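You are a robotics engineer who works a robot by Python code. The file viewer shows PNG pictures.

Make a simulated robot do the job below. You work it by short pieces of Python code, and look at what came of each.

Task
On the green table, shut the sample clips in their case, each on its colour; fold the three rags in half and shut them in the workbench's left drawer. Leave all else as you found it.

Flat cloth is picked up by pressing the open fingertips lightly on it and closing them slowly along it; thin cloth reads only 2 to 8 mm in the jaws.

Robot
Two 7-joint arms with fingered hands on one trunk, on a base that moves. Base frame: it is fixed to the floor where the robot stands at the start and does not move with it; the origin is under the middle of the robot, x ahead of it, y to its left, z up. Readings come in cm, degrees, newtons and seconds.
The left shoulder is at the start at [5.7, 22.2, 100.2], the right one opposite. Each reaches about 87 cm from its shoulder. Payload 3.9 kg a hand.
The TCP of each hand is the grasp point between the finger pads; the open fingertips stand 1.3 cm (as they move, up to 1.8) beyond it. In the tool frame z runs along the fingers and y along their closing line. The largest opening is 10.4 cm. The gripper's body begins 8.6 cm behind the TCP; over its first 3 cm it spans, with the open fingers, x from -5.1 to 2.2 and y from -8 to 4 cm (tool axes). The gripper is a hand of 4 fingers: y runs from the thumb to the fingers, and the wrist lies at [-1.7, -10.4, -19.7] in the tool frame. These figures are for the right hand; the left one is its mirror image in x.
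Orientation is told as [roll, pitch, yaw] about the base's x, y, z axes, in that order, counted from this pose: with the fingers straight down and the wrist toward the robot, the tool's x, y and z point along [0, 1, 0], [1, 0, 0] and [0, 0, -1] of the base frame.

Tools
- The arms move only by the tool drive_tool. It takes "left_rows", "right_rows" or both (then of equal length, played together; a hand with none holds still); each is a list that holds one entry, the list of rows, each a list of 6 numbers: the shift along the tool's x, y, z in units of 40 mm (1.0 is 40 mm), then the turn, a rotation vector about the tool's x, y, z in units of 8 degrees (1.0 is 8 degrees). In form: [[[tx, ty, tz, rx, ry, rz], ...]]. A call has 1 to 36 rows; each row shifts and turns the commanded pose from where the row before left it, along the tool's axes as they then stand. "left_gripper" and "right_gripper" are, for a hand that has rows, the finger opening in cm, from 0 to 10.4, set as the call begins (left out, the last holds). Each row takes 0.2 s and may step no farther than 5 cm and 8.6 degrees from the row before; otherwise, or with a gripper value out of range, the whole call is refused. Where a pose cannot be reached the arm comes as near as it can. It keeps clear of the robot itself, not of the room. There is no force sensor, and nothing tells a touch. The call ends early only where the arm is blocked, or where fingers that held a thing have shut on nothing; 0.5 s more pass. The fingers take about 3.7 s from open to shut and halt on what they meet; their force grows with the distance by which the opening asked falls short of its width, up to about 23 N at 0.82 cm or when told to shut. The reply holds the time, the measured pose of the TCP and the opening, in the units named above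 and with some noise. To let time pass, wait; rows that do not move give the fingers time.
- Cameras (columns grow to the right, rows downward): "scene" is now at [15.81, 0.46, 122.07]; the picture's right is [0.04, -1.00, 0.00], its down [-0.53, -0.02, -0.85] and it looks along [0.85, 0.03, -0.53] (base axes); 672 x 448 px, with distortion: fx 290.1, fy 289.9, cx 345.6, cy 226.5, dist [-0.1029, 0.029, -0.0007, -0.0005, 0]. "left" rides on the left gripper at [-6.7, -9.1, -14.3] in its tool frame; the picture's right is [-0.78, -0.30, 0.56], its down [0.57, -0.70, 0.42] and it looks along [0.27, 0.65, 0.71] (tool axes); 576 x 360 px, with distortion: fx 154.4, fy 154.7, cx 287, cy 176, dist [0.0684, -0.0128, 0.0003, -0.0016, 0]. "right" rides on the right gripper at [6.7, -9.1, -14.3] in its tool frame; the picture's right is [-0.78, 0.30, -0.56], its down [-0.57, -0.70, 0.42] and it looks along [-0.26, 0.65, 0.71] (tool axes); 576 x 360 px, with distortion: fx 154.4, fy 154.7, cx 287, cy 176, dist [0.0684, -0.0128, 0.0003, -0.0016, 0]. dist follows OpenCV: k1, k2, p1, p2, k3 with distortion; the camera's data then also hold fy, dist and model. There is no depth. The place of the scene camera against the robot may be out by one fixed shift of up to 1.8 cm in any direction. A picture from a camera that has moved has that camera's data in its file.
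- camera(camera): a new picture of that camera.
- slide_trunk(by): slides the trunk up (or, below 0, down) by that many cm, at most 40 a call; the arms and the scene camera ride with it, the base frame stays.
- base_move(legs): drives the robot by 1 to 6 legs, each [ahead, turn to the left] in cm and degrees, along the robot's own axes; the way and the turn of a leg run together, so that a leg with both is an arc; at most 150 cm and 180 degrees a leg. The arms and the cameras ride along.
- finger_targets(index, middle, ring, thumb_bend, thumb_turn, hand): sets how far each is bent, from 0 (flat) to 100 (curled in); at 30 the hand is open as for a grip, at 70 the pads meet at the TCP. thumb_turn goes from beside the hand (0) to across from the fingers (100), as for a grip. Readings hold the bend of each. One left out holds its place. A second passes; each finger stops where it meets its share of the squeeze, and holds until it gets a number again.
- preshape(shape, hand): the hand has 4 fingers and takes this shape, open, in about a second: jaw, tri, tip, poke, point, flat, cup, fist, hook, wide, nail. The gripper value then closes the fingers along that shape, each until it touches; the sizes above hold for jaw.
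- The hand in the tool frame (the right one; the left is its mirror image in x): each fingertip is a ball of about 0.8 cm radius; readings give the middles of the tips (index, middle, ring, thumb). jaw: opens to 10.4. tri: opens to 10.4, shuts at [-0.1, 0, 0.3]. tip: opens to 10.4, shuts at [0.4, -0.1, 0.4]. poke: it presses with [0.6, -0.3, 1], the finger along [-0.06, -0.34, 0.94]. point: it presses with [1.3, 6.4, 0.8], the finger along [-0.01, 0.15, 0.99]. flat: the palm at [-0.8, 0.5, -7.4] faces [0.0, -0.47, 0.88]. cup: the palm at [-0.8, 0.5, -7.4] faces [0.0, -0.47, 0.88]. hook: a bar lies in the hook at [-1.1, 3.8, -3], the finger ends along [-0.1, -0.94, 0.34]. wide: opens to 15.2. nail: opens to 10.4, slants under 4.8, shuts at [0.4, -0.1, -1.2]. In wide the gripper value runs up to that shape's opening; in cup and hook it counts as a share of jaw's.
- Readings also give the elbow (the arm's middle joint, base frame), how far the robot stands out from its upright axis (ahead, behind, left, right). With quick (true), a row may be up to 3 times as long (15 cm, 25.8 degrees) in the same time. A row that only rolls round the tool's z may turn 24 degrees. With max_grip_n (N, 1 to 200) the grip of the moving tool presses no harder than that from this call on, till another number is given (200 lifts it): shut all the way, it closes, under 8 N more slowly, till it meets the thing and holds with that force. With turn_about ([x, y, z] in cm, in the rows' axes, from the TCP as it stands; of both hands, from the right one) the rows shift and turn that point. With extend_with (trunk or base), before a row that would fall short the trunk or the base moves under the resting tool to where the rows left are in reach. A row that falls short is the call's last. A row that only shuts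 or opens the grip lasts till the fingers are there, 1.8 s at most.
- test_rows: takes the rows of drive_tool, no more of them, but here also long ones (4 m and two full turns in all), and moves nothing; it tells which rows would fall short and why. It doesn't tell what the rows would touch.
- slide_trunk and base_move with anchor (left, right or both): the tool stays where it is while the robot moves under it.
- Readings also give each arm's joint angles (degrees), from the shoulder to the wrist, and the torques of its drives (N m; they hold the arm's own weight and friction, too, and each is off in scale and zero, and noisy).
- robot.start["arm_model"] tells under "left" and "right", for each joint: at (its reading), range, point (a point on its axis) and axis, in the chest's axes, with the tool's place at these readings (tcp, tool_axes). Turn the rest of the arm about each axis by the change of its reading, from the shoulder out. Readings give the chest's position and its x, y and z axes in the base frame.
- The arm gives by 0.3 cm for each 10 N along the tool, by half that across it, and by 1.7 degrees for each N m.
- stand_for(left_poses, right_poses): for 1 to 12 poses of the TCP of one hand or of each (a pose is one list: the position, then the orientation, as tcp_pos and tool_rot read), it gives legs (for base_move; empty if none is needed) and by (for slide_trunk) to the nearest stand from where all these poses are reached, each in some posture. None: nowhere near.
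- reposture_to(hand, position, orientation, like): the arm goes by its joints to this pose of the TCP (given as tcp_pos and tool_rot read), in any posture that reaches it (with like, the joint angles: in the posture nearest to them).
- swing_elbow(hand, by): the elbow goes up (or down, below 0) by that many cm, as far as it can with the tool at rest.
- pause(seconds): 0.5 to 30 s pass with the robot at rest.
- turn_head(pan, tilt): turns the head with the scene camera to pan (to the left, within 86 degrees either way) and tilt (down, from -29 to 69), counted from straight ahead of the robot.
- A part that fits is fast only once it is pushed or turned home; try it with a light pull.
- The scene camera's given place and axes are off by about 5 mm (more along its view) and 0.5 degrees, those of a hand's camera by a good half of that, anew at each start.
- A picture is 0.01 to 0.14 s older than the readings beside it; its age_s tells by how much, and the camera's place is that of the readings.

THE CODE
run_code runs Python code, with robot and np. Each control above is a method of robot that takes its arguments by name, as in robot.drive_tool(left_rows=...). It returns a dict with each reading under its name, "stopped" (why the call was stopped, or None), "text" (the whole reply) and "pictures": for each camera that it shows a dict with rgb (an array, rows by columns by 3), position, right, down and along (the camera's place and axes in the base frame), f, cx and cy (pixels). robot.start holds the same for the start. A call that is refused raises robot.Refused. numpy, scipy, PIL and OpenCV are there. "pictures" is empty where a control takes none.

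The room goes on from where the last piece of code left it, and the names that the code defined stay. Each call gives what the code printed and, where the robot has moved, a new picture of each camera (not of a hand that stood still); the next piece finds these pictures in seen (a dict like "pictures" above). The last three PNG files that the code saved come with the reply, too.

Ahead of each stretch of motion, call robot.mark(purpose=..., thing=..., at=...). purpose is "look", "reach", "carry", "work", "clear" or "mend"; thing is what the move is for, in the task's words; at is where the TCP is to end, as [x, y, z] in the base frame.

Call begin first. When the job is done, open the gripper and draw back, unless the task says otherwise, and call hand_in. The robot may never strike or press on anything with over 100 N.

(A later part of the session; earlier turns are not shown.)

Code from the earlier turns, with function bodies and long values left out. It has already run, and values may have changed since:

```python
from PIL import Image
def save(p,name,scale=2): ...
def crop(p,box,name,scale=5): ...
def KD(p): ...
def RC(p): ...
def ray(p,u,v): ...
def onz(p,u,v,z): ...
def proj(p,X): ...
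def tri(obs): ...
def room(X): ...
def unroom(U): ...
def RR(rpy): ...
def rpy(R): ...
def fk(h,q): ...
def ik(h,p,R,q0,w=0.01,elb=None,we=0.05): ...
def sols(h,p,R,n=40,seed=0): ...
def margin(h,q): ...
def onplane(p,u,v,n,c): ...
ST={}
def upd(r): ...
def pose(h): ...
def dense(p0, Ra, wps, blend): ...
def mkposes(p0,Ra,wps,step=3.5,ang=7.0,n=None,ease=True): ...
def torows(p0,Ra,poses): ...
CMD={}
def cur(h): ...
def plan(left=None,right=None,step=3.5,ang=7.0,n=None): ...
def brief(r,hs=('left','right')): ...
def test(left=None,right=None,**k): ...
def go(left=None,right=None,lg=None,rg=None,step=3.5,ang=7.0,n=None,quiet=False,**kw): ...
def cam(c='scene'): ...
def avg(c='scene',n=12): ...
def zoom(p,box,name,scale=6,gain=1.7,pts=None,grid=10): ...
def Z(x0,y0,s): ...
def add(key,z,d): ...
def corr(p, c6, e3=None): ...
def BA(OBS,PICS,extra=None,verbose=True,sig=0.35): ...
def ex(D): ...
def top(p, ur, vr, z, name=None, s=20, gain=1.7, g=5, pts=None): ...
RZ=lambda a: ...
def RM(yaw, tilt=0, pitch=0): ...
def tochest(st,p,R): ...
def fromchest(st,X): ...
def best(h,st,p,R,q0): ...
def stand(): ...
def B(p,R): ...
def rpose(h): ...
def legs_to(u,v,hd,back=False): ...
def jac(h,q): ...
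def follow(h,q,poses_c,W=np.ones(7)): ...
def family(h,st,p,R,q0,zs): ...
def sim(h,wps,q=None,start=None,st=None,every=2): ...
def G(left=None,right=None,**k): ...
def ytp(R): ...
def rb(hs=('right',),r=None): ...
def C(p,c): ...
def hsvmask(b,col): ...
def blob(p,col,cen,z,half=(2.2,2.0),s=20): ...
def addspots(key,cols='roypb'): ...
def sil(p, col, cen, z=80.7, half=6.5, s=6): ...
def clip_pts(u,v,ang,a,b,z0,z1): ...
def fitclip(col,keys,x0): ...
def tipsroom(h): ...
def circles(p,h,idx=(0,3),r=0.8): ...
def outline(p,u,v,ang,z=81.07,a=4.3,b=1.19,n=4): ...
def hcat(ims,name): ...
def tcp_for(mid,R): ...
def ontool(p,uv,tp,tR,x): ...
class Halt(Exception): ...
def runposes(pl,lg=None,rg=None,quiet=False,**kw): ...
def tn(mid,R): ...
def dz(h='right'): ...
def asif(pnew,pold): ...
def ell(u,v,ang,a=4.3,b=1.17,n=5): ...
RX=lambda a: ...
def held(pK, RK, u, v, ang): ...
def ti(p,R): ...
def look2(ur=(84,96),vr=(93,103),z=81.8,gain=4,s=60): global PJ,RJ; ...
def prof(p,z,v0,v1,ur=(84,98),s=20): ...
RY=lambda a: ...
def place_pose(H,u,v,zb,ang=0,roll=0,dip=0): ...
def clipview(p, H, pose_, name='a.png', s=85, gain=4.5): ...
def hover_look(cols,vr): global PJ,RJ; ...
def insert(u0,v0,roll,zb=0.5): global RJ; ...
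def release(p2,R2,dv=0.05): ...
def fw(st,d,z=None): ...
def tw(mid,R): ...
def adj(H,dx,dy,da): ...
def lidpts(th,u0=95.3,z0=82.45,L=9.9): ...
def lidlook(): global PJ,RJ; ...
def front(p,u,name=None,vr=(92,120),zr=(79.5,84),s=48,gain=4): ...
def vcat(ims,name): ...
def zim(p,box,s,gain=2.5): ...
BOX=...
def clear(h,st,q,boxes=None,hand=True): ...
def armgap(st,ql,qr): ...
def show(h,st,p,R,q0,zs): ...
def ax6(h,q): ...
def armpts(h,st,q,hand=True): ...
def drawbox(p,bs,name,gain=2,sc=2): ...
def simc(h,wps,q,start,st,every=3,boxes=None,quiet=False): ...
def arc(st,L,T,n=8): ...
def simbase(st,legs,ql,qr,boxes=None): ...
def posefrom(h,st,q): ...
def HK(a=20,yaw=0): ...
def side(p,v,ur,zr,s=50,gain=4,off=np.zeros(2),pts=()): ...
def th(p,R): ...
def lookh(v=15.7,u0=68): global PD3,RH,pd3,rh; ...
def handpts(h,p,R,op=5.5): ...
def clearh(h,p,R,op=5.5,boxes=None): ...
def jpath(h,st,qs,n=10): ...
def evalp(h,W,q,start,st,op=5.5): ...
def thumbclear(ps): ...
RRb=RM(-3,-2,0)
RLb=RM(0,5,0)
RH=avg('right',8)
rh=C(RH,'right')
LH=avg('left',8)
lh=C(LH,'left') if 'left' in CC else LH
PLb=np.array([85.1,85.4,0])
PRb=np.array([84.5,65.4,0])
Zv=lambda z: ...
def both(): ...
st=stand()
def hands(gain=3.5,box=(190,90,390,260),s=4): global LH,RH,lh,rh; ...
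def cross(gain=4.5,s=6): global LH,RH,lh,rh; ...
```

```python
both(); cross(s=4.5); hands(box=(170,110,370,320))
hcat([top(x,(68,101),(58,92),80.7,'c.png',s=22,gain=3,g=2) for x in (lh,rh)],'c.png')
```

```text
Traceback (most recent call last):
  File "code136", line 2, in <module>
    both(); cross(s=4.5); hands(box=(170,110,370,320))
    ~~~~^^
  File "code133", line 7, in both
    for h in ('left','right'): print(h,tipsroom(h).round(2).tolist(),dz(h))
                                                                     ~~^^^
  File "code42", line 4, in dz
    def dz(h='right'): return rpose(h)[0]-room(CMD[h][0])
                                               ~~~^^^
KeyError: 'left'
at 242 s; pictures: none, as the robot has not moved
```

```python
def dz(h='right'): return rpose(h)[0]-room(CMD[h][0]) if h in CMD else None
both(); cross(s=4.5); hands(box=(170,110,370,320))
hcat([top(x,(68,101),(58,92),80.7,'c.png',s=22,gain=3,g=2) for x in (lh,rh)],'c.png')
```

```text
left [[86.4, 84.52, 81.65], [87.01, 86.54, 81.45], [86.29, 88.27, 81.66], [83.7, 85.28, 81.65]] None
right [[86.75, 66.15, 81.46], [86.83, 64.23, 81.34], [86.64, 62.21, 81.68], [82.1, 65.56, 81.42]] None
at 242 s; pictures: b.png, a.png, c.png
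```

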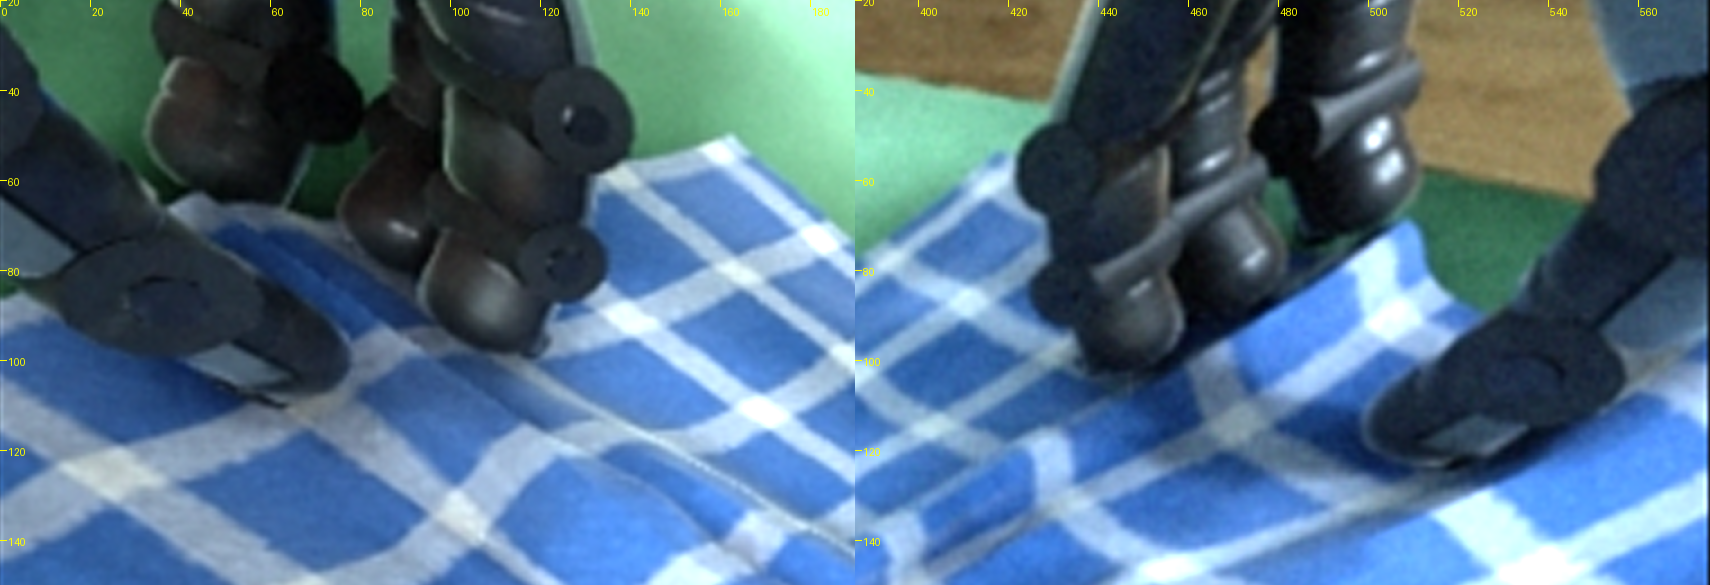

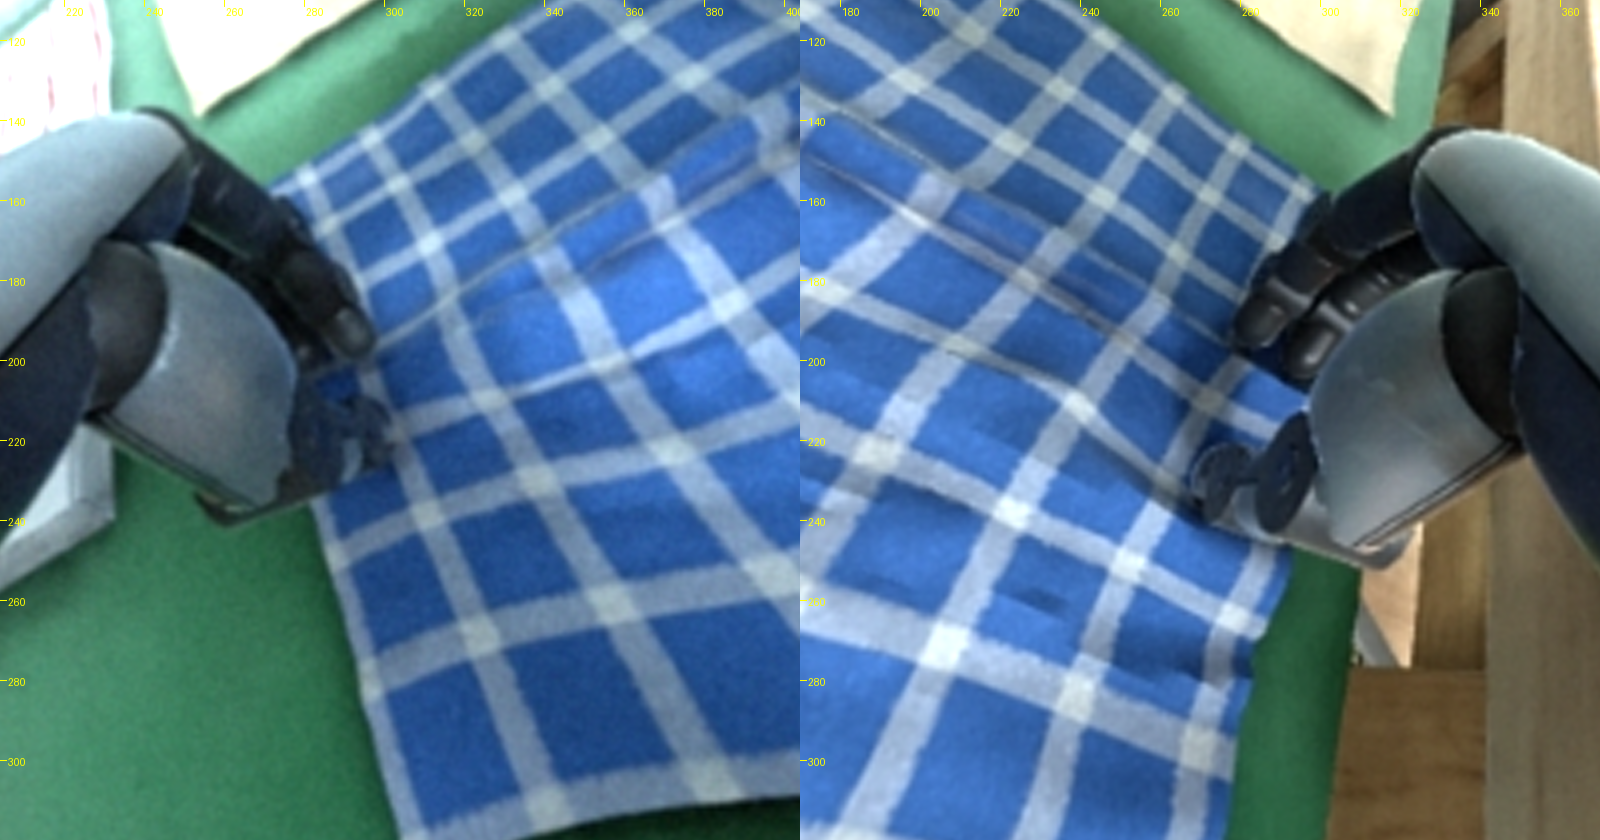

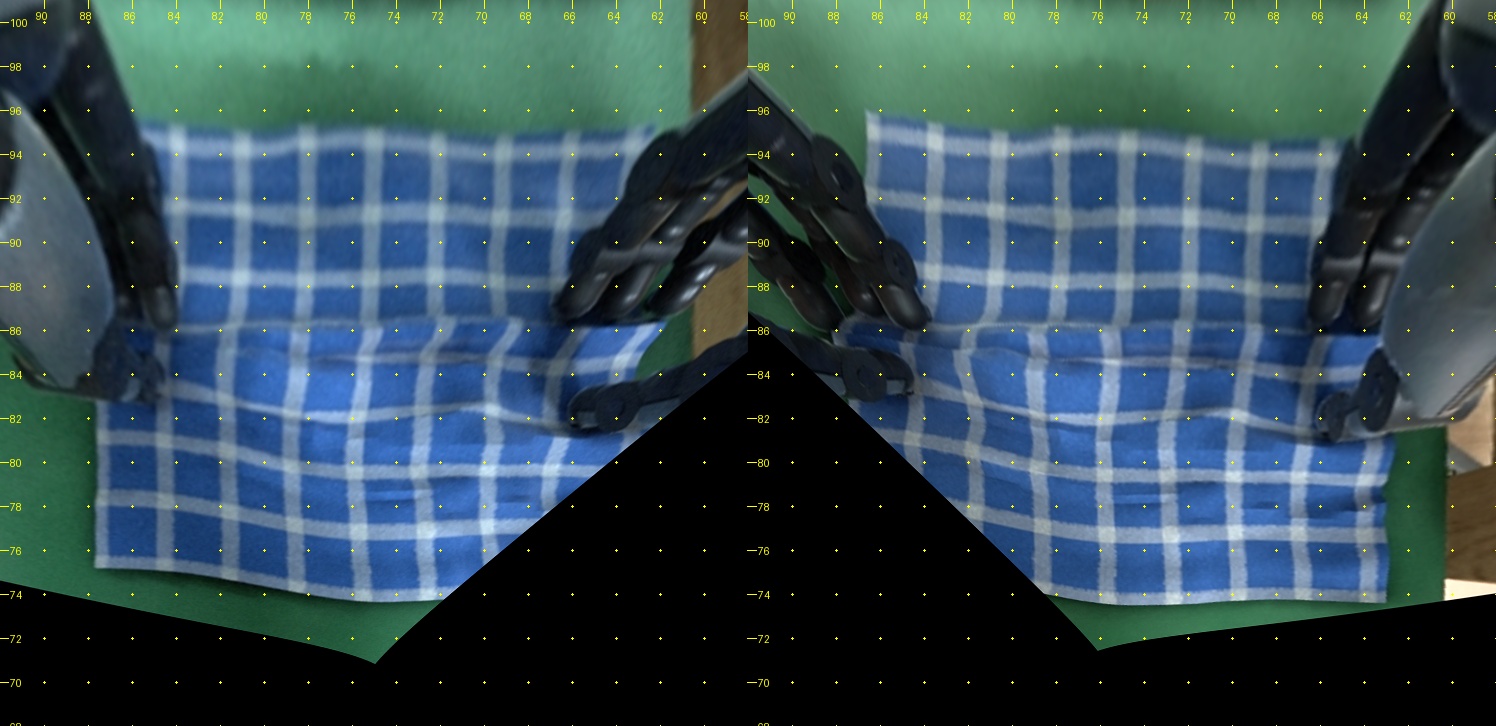

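```python
try:
    r=G(left=[(PLb+Zv(81.72),RLb)],right=[(PRb+Zv(81.58),RRb)],lg=0,rg=0,n=4)
except Halt as e: print('halt',e)
both(); cross(s=4.5); hands(box=(170,110,370,320))
```

```text
left t 243.8 stop None [85.13 85.34 81.87] [0.1 5.  0. ] grip 0.7 q [23.0, 13.0, -33.0, 83.0, 3.0, -63.0, 43.0] elb [ 43. 104.  99.] chest z 124.59
   tips [[-0.66, 0.76, 0.28], [1.08, 1.32, 0.33], [3.04, 0.71, -0.03], [0.02, -0.06, -0.23]] tq [10.24, -1.33, 1.96, 6.39, -0.6, -0.3, 0.02]
right t 243.8 stop None [84.58 65.41 81.75] [-3.  -2.1  0.3] grip 0.08 q [19.0, 13.0, -29.0, 85.0, -1.0, -64.0, 40.0] elb [42. 51. 99.] chest z 124.59
   tips [[0.76, 1.02, 0.32], [-1.08, 0.9, 0.36], [-3.08, 0.55, 0.05], [0.0, -1.13, 0.41]] tq [7.95, 1.59, 3.0, 3.87, -0.8, -0.15, -0.22]
left [[85.89, 84.65, 81.65], [86.45, 86.38, 81.45], [85.84, 88.37, 81.63], [85.07, 85.38, 82.1]] [ 0.03 -0.06  0.15]
right [[85.65, 66.13, 81.46], [85.43, 64.3, 81.36], [84.97, 62.31, 81.59], [83.46, 65.49, 81.33]] [0.08 0.01 0.17]
at 245 s; pictures: scene, right, left, b.png, a.png
```

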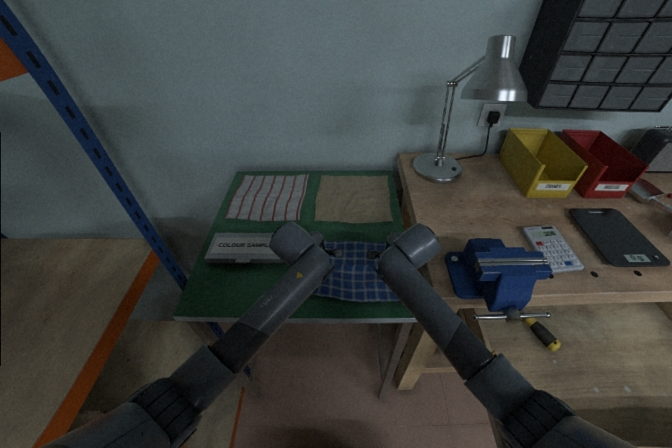

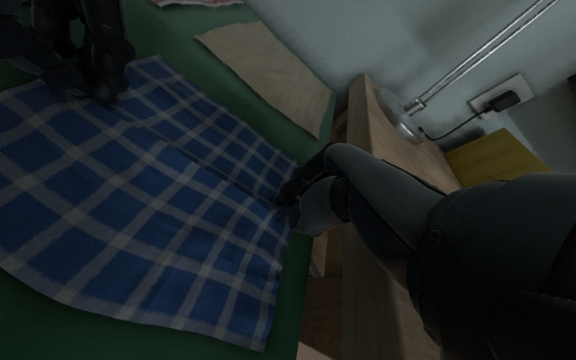

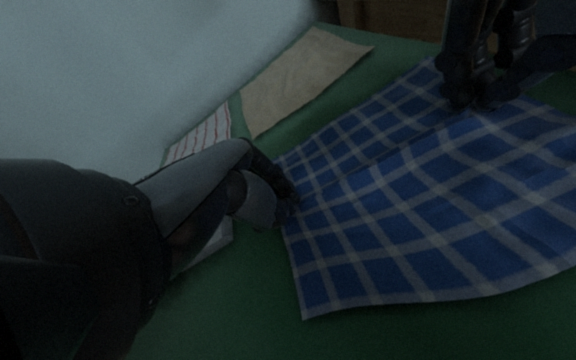

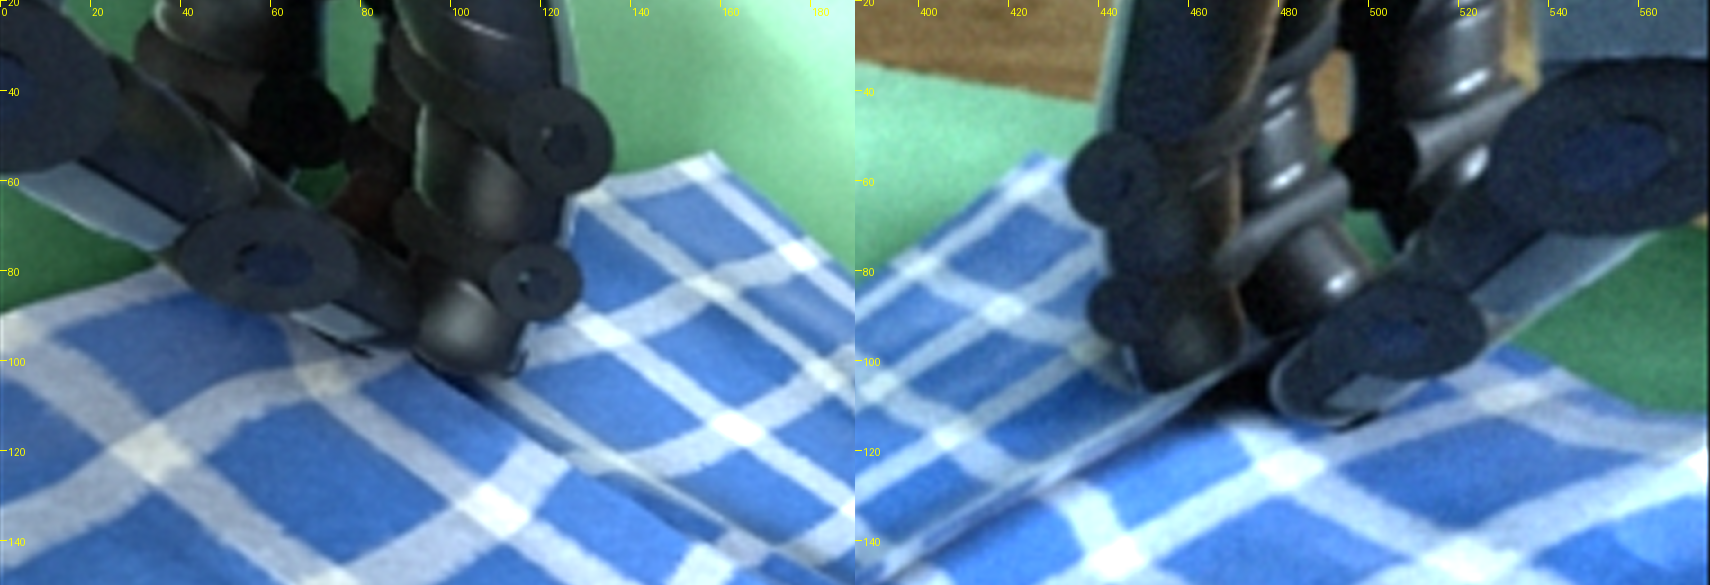

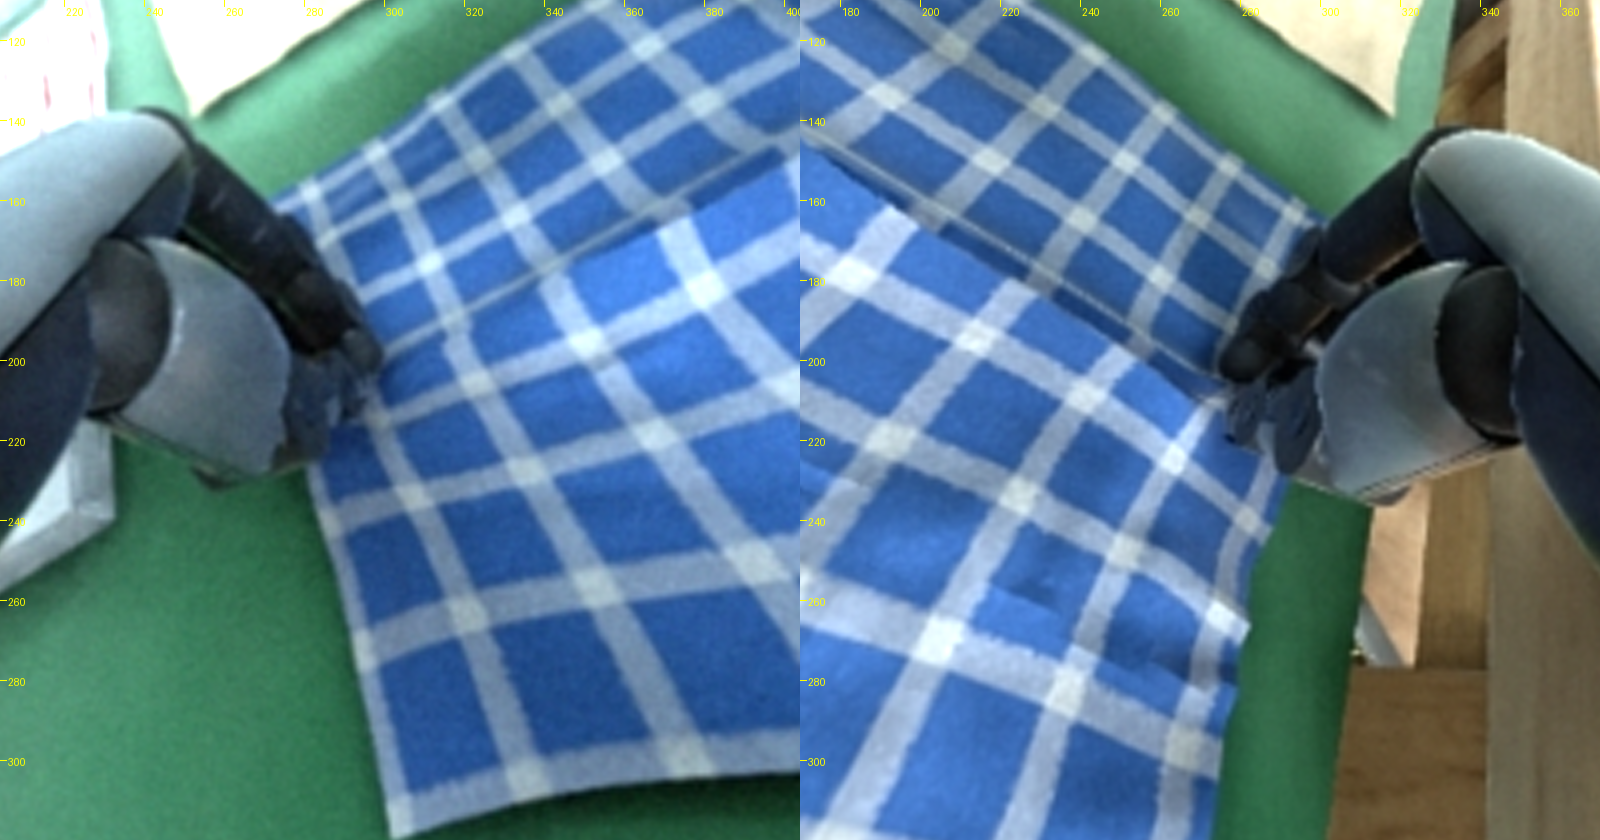

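```python
robot.mark(purpose='work',thing='blue rag (lift so it folds in half)',at=unroom(PRb+Zv(95)).tolist())
try:
    r=G(left=[(PLb+Zv(85.5),RLb,0.8)],right=[(PRb+Zv(85.4),RRb,0.8)])
except Halt as e: print('halt',e)
both()
RH=avg('right',6); LH=avg('left',6)
big=lambda p,g=3,s=1.5:Image.fromarray(np.clip(p['rgbf']*g,0,255).astype(np.uint8)).resize((int(p['rgb'].shape[1]*s),int(p['rgb'].shape[0]*s)),Image.BICUBIC)
hcat([big(LH),big(RH)],'a.png')
```

```text
left t 246.1 stop None [85.04 85.38 85.35] [ 0.2  4.9 -0.3] grip 0.19 q [24.0, 13.0, -32.0, 88.0, 4.0, -68.0, 42.0] elb [ 44. 104. 100.] chest z 124.57
   tips [[-0.72, 0.53, 0.42], [1.11, 1.27, 0.4], [2.98, 0.25, 0.05], [0.1, 0.01, -0.07]] tq [13.58, -0.83, 3.34, 8.27, -1.29, 0.39, 0.04]
right t 246.1 stop None [84.5  65.4  85.24] [-3.1 -2.2  0. ] grip 0.0 q [20.0, 13.0, -27.0, 90.0, 1.0, -70.0, 39.0] elb [42. 51. 99.] chest z 124.57
   tips [[0.67, 0.78, 0.47], [-1.13, 0.84, 0.41], [-3.0, 0.21, 0.01], [-0.17, -0.55, 0.23]] tq [11.33, 1.41, 4.31, 5.36, -1.53, 0.32, -0.2]
left [[85.57, 84.63, 84.99], [86.31, 86.46, 84.85], [85.28, 88.35, 85.04], [85.05, 85.49, 85.41]] [-0.06 -0.02 -0.15]
right [[85.31, 66.04, 84.8], [85.28, 64.24, 84.79], [84.54, 62.39, 85.11], [83.94, 65.27, 85.0]] [-0.   -0.   -0.16]
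at 246 s; pictures: scene, right, left, a.png
```

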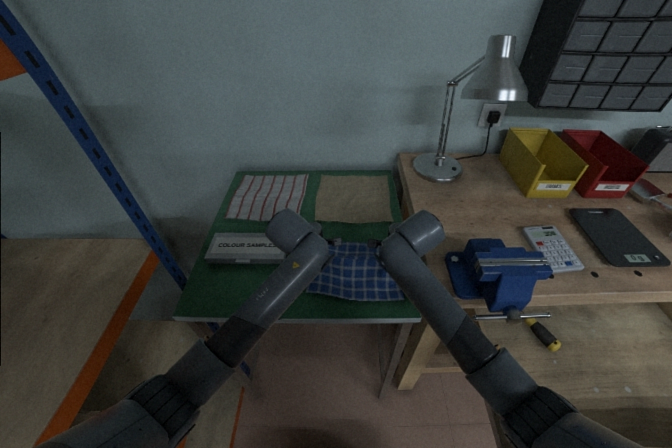

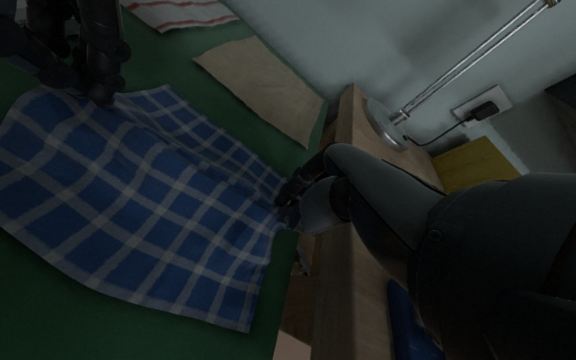

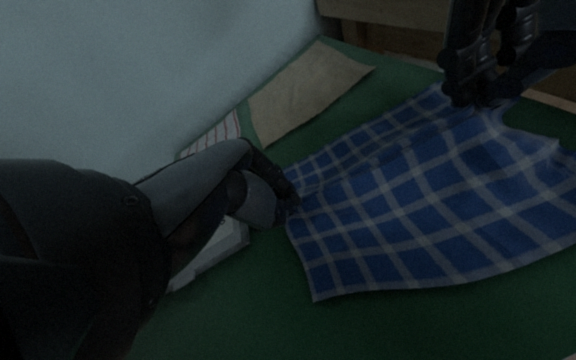

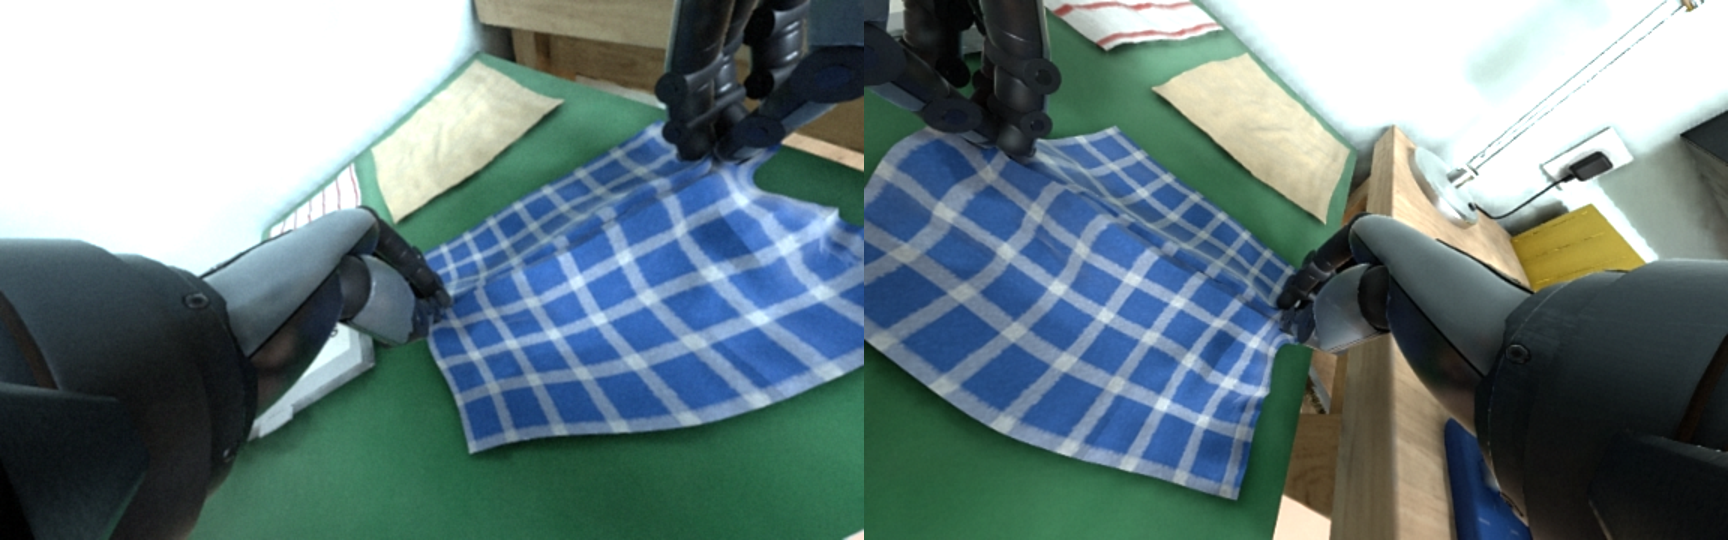

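```python
dzl=0.1
try:
    r=G(left=[(np.array([84.0,85.7,98]),RM(0,5,8),1.8)],right=[(np.array([83.8,65.1,98]),RM(-2,-2,8),1.8)])
except Halt as e: print('halt',e)
both()
RH=avg('right',6); LH=avg('left',6); PS=avg('scene',8)
hcat([big(LH),big(RH)],'a.png'); zoom(C(PS,'scene'),(280,180,430,300),'b.png',scale=6,gain=2.5,grid=20)
```

```text
left t 248.3 stop None [84.02 85.67 97.88] [-0.   5.2  7.9] grip 0.19 q [25.0, 15.0, -29.0, 106.0, 2.0, -80.0, 42.0] elb [ 44. 105. 100.] chest z 124.62
   tips [[-0.7, 0.48, 0.28], [1.08, 1.09, 0.45], [2.98, 0.25, 0.05], [0.1, 0.01, -0.07]] tq [12.73, 0.4, 4.31, 8.43, -1.92, 0.45, 0.03]
right t 248.3 stop None [83.79 65.13 97.9 ] [-2.1 -1.9  7.8] grip 0.0 q [22.0, 14.0, -24.0, 108.0, -1.0, -82.0, 36.0] elb [43. 50. 99.] chest z 124.62
   tips [[0.67, 0.78, 0.47], [-1.13, 0.84, 0.41], [-3.0, 0.21, 0.01], [-0.17, -0.55, 0.23]] tq [10.86, 2.61, 5.39, 4.89, -1.93, 0.16, -0.27]
left [[84.54, 84.95, 97.73], [85.16, 86.72, 97.49], [84.28, 88.63, 97.59], [84.02, 85.77, 97.94]] [ 0.02 -0.03 -0.12]
right [[84.65, 65.78, 97.56], [84.64, 63.98, 97.57], [83.89, 62.12, 97.82], [83.27, 64.99, 97.59]] [-0.01  0.03 -0.1 ]
at 249 s; pictures: scene, right, left, a.png, b.png
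```

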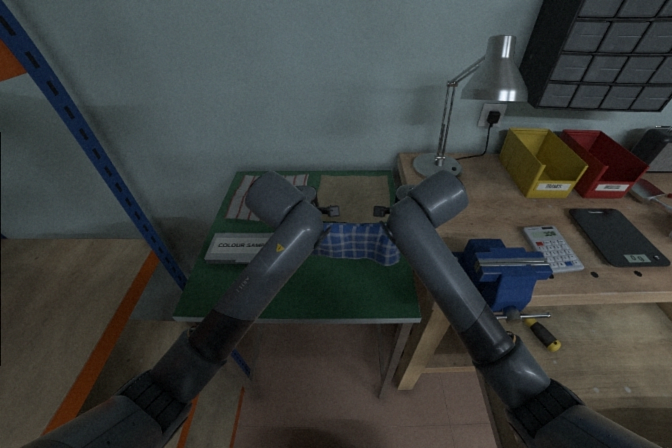

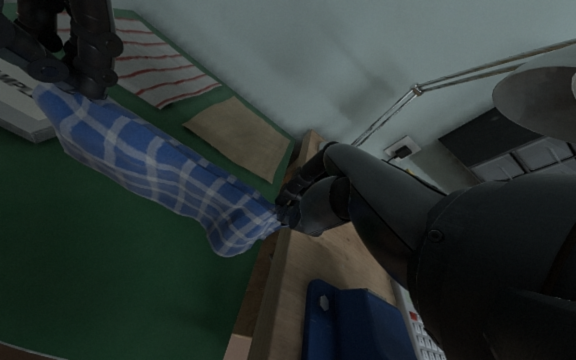

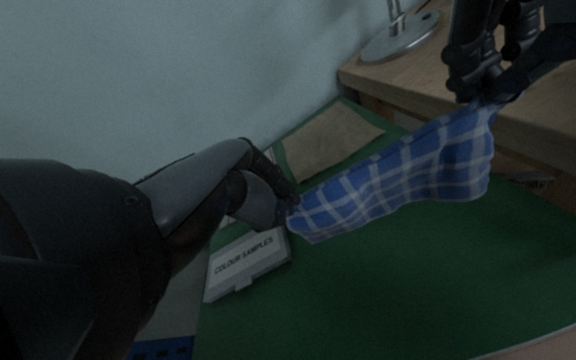

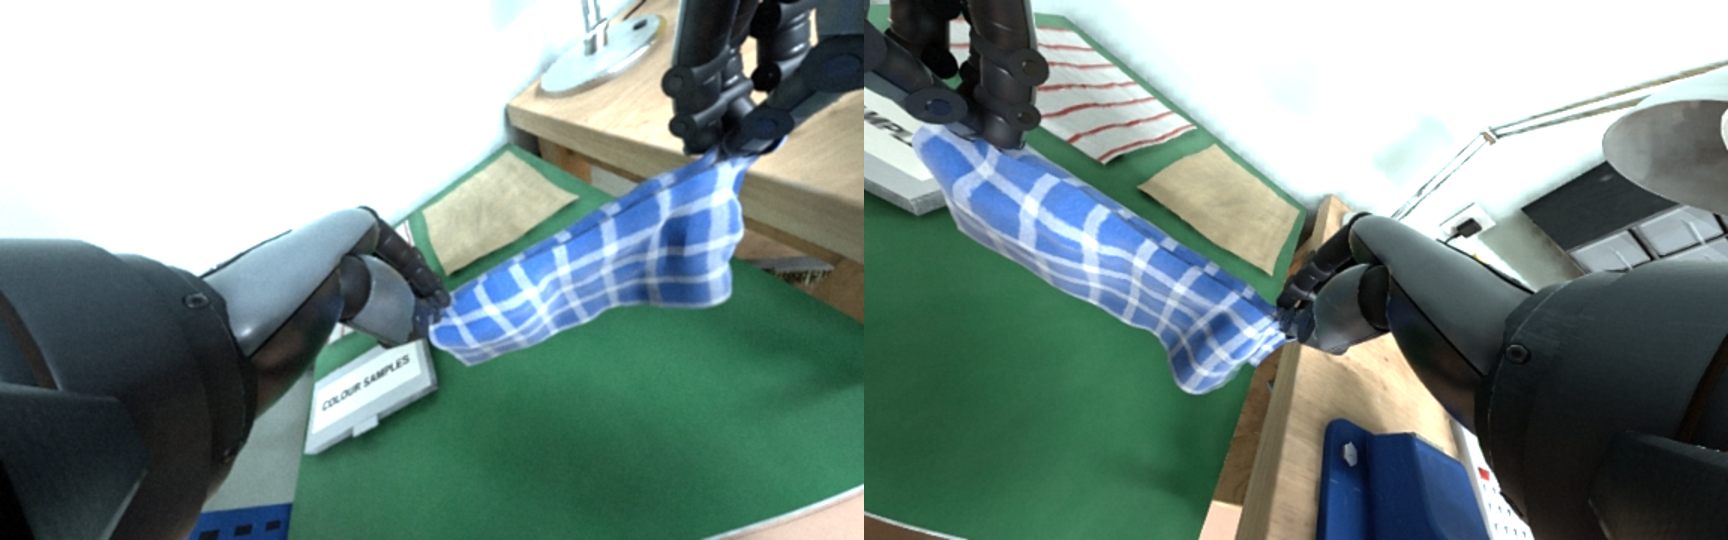

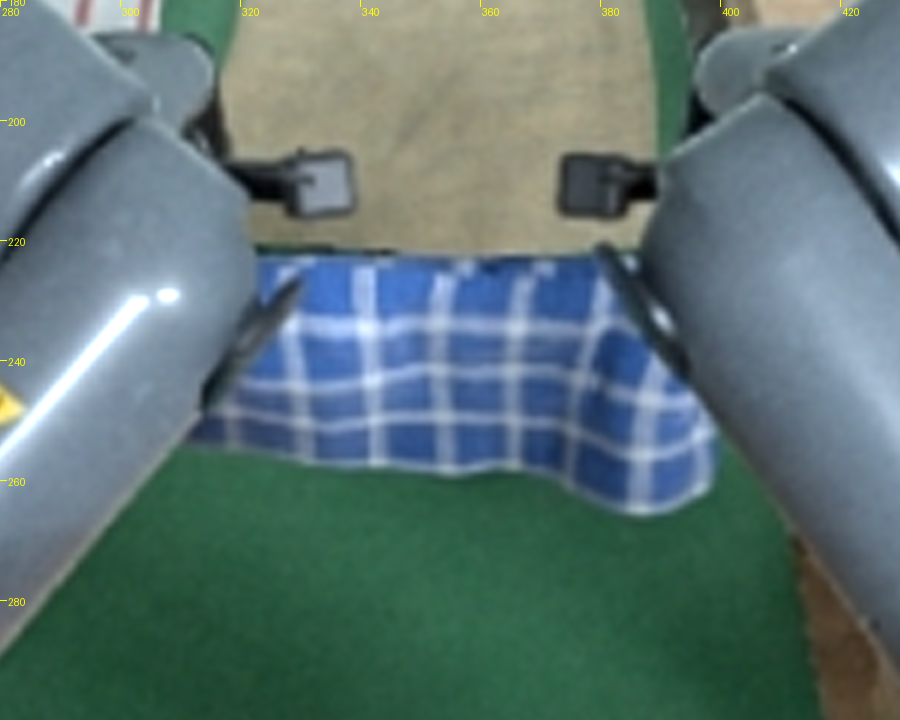

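```python
def pair(c,yaw=0,pitch=0,half=10.25,tl=3,tr=-2):
    c=np.array(c,float); e=RZ(yaw)@np.array([0,half,0]); return (c+e,RM(yaw,tl,pitch)),(c-e,RM(yaw,tr,pitch))
def pairs(L,**k):
    o=[pair(*x[:3],**k) for x in L]; ex=[tuple(x[3:]) for x in L]; return [a+e for (a,b),e in zip(o,ex)],[b+e for (a,b),e in zip(o,ex)]
BX={k:v for k,v in BOX.items() if k not in('dbody',)}
BX.update({'dleft':((42,75),(44.2,46),(71,81)),'dright':((42,75),(-14,-12),(71,81))})
def sim2(L,ql,qr,st,quiet=False,every=4,start=None,boxes=None,**k):
    WL,WR=pairs(L,**k); sl=posefrom('left',st,ql); sr=posefrom('right',st,qr)
    a=simc('left',WL,ql,sl,st,every,boxes or BX,quiet); b=simc('right',WR,qr,sr,st,every,boxes or BX,quiet)
    n=min(len(a[5]),len(b[5])); g=min(armgap(st,a[5][int(i*len(a[5])/n)],b[5][int(i*len(b[5])/n)]) for i in range(n))
    hl=min(clearh('left',*x,op=1,boxes=boxes or BX) for x in mkposes(*sl,WL)); hr=min(clearh('right',*x,op=1,boxes=boxes or BX) for x in mkposes(*sr,WR))
    print('gap',g,'L',a[2],round(a[3]),round(a[4],1),hl,'R',b[2],round(b[3]),round(b[4],1),hr); return a[0],b[0]
st=stand(); ql=np.array(ST['left_joint angles']); qr=np.array(ST['right_joint angles'])
ql1,qr1=sim2([((79,76.5,114),0,32)],ql,qr,st)
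for hd in (-40,):
    sD=simbase(st,[[0,hd]],ql1,qr1,BX); print(posefrom('left',sD,ql1)[0],posefrom('right',sD,qr1)[0])
    ql2,qr2=sim2([((54,32,111),-25,25),((47,27.2,98),-5,8),((45,27.2,92),0,0)],ql1,qr1,sD)
    sD2=sD[:3]+(sD[3]-8,)
    ql3,qr3=sim2([((47,27.2,83),0,0),((55,27.2,75),0,-5)],ql2,qr2,sD2)
```

```text
[ 80.  87. 111.] [ 23.  19. -31. 126. -12. -83.  44.] e0.0 m18 elb [ 43. 107. 100.] wr [ 62.  89. 123.] (10.2, 'sh1', 4)
[ 79.  87. 114.] [ 23.  19. -31. 130. -15. -84.  44.] e0.0 m14 elb [ 44. 107. 100.] wr [ 60.  89. 125.] (10.0, 'sh1', 4)
rows 5 worst (10.0, 'sh1', 4, 4) margin 14
[ 80.  66. 111.] [ 20.  17. -27. 127. -12. -83.  37.] e0.0 m17 elb [42. 49. 99.] wr [ 62.  64. 123.] (9.7, 'vbar', 5)
[ 79.  66. 114.] [ 20.  17. -27. 131. -14. -83.  37.] e0.0 m13 elb [42. 49. 99.] wr [ 60.  64. 125.] (10.4, 'dfront', 4)
rows 5 worst (7.1, 'vbar', 5, 0) margin 13
gap 3.2 L (10.0, 'sh1', 4, 4) 14 0.0 (18.4, 'case', 1) R (7.1, 'vbar', 5, 0) 13 0.0 (8.7, 'vise', 1)
[22.1, 77.7, -40.1, 124.6] L (11.9, 'sh1', 4) R (10.3, 'dfront', 4)
[ 71.53  48.03 114.  ] [ 58.35  32.33 114.  ]
[ 61.  43. 112.] [  32.    3.  -49.  116.  -33. -104.   58.] e0.0 m11 elb [ 54.  77. 101.] wr [ 46.  53. 124.] (14.9, 'vbar', 5)
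[ 52.  39. 103.] [  30.  -13.  -56.   95.  -37. -114.   77.] e0.0 m1 elb [ 46.  73. 101.] wr [ 38.  45. 119.] (14.9, 'vbar', 14)
[48. 37. 98.] [  28.  -18.  -58.   84.  -34. -113.   89.] e1.2 m2 elb [ 43.  72. 101.] wr [ 36.  42. 115.] (13.1, 'vbar', 14)
[46. 37. 95.] [  27.  -18.  -59.   82.  -29. -113.   95.] e1.1 m2 elb [ 43.  73. 101.] wr [ 35.  41. 113.] (12.5, 'vbar', 14)
[45. 37. 92.] [  25.  -21.  -59.   77.  -27. -113.   99.] e0.0 m2 elb [ 41.  72. 101.] wr [ 35.  40. 112.] (12.9, 'vbar', 14)
rows 12 worst (12.5, 'vbar', 14, 10) margin 1
[ 50.  23. 111.] [ 10.  29.   2. 134.  31. -75.  12.] e0.0 m10 elb [ 10.  40. 100.] wr [ 33.  28. 124.] (26.2, 'vise', 14)
[ 47.  18. 101.] [  9.  37.   5. 116.  56. -75. -12.] e0.0 m28 elb [  8.  38. 102.] wr [ 33.  18. 118.] (22.2, 'dfront', 14)
[45. 17. 92.] [ 12.  39.  -1. 103.  60. -78. -25.] e0.0 m37 elb [  8.  37. 103.] wr [ 35.  15. 112.] (14.0, 'dfront', 14)
rows 11 worst (14.0, 'dfront', 14, 10) margin 9
gap 3.9 L (12.5, 'vbar', 14, 10) 1 1.2 (8.2, 'dfront', 2) R (14.0, 'dfront', 14, 10) 9 0.0 (8.2, 'dfront', 2)
[53. 37. 77.] [  25.  -14.  -52.   74.  -22. -100.   97.] e0.0 m9 elb [45. 74. 92.] wr [44. 40. 97.] (2.7, 'dleft', 14)
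[55. 37. 75.] [ 26. -12. -50.  71. -20. -96.  97.] e0.0 m11 elb [46. 75. 92.] wr [46. 40. 95.] (1.5, 'dleft', 14)
rows 5 worst (1.5, 'dleft', 14, 4) margin 4
[53. 17. 77.] [ 25.  32. -14.  83.  52. -70. -26.] e0.0 m45 elb [16. 36. 96.] wr [44. 15. 97.] (5.8, 'dfront', 13)
[55. 17. 75.] [ 29.  29. -17.  76.  51. -68. -26.] e0.0 m47 elb [18. 36. 96.] wr [46. 15. 95.] (6.3, 'dfront', 12)
rows 5 worst (5.2, 'dfront', 14, 1) margin 39
gap 3.8 L (1.5, 'dleft', 14, 4) 4 0.0 (1.5, 'dleft', 7) R (5.2, 'dfront', 14, 1) 39 0.0 (2.6, 'dfront', 2)
at 249 s; pictures: none, as the robot has not moved
```

```python
def pairs(L,**k):
    A=[];Bb=[]
    for x in L:
        o=dict(k); o.update(x[3] if len(x)>3 else {}); s=o.pop('step',None)
        a,b=pair(*x[:3],**o); A.append(a+((s,) if s else ())); Bb.append(b+((s,) if s else ()))
    return A,Bb
for hd,dc in ((-30,-8),(-35,-6),(-30,-4)):
    print('==',hd,dc)
    sD=st[:2]+(st[2]+hd,st[3]); print(posefrom('left',sD,ql1)[0],posefrom('right',sD,qr1)[0])
    ql2,qr2=sim2([((59,35,113),-25,30,dict(tl=10)),((48,27.2,101),-12,15,dict(tl=15)),((45,27.2,90-dc),-3,3,dict(tl=15))],ql1,qr1,sD,quiet=True)
    print(ql2.round(0),qr2.round(0))
    sD2=sD[:3]+(sD[3]+dc,)
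    ql3,qr3=sim2([((47,27.2,83),0,0,dict(tl=8)),((55,27.2,75),0,-5,dict(tl=2))],ql2,qr2,sD2,quiet=True)
    print(ql3.round(0),qr3.round(0))
```

```text
== -30 -8
[ 75.92  57.07 114.  ] [ 65.67  39.32 114.  ]
gap 3.3 L (13.7, 'vise', 14, 8) 4 0.0 (7.7, 'vise', 1) R (17.2, 'vise', 14, 0) 4 0.0 (11.6, 'vise', 2)
[  34.  -19.  -69.   86.  -19. -111.  105.] [ -3.  43.  19. 115.  65. -81. -19.]
gap 3.6 L (1.6, 'dleft', 14, 6) 3 0.0 (1.6, 'dleft', 4) R (5.2, 'dfront', 14, 3) 31 0.0 (2.6, 'dfront', 2)
[ 37. -17. -61.  61.  -7. -94. 101.] [ 15.  36.  -6.  85.  52. -69. -25.]
== -35 -6
[ 73.92  52.45 114.  ] [ 62.17  35.66 114.  ]
gap 3.4 L (13.7, 'vise', 14, 6) 1 0.0 (7.7, 'vise', 1) R (17.9, 'dfront', 14, 11) 7 0.0 (12.1, 'dfront', 2)
[  19.  -22.  -63.   85.  -37. -105.   97.] [  3.  43.  10. 112.  63. -78. -20.]
gap 3.6 L (1.6, 'dleft', 14, 6) 1 0.0 (1.6, 'dleft', 4) R (5.2, 'dfront', 14, 3) 35 0.0 (2.6, 'dfront', 2)
[ 27. -19. -50.  60. -23. -91.  96.] [ 22.  33. -13.  78.  52. -66. -27.]
== -30 -4
[ 75.92  57.07 114.  ] [ 65.67  39.32 114.  ]
gap 3.3 L (13.1, 'vbar', 14, 13) 1 0.0 (7.7, 'vise', 1) R (15.9, 'dfront', 14, 13) 4 0.0 (10.1, 'dfront', 2)
[  22.  -22.  -68.   81.  -31. -102.  101.] [ -5.  41.  16. 113.  63. -77. -22.]
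gap 3.6 L (1.6, 'dleft', 14, 6) 1 0.0 (1.6, 'dleft', 4) R (5.2, 'dfront', 14, 3) 34 0.0 (2.6, 'dfront', 2)
[ 33. -21. -59.  52. -14. -86. 101.] [ 16.  33.  -7.  79.  51. -65. -29.]
at 249 s; pictures: none, as the robot has not moved
```

```python
robot.mark(purpose='carry',thing='folded blue rag',at=unroom([58.4,32.3,114]).tolist())
WL,WR=pairs([((79,76.0,114.5),0,30)],tl=5)
r=G(left=WL,right=WR,step=3)
r=upd(robot.base_move(legs=[[0,-42]])); CMD.clear(); print(r['stopped'],stand())
r=upd(robot.turn_head(pan=-16,tilt=56))
rb(('left','right'))
PS=avg('scene',8); ps=C(PS,'scene'); big(PS,2.2,2).save('a.png')
RH=avg('right',6); LH=avg('left',6); hcat([big(LH,2.2),big(RH,2.2)],'b.png')
```

```text
left t 250.1 stop None [ 79.03  86.27 114.42] [-0.1  4.9 29.6] grip 0.19 q [25.0, 18.0, -30.0, 129.0, -12.0, -87.0, 44.0] elb [ 45. 106. 100.] chest z 124.59
   tips [[-0.7, 0.48, 0.28], [1.08, 1.09, 0.45], [2.98, 0.25, 0.05], [0.1, 0.01, -0.07]] tq [11.26, -0.91, 4.37, 6.32, -1.5, 0.42, 0.02]
right t 250.1 stop None [ 78.87  65.72 114.42] [-0.1 -2.2 30. ] grip 0.0 q [22.0, 17.0, -26.0, 131.0, -11.0, -86.0, 37.0] elb [ 43.  49. 100.] chest z 124.59
   tips [[0.67, 0.78, 0.47], [-1.13, 0.84, 0.41], [-3.0, 0.21, 0.01], [-0.2, -0.58, 0.25]] tq [8.85, 1.44, 5.28, 3.47, -1.73, 0.46, -0.19]
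None (np.float64(22.029112537263387), np.float64(77.60279505804276), np.float64(-42.242661447378204), np.float64(124.59))
left t 254.0 stop None [ 70.19  45.79 114.3 ] [-42.2   4.9  29.5] grip 0.14 q [25.0, 18.0, -30.0, 129.0, -12.0, -87.0, 43.0] elb [ 58.  84. 100.] chest z 124.59
   tips [[-0.73, 0.42, 0.31], [1.13, 1.14, 0.41], [3.03, 0.37, 0.06], [0.23, -0.01, -0.1]] tq [11.0, -0.33, 4.0, 6.59, -1.54, 0.58, 0.05]
right t 254.0 stop None [ 56.31  30.64 114.26] [-42.3  -2.2  29.8] grip 0.0 q [22.0, 17.0, -26.0, 131.0, -11.0, -86.0, 37.0] elb [ 18.  42. 100.] chest z 124.59
   tips [[0.67, 0.78, 0.47], [-1.13, 0.84, 0.41], [-3.0, 0.21, 0.01], [-0.13, -0.44, 0.28]] tq [8.67, 1.83, 4.91, 3.74, -1.66, 0.56, -0.21]
at 254 s; pictures: scene, right, left, a.png, b.png
```

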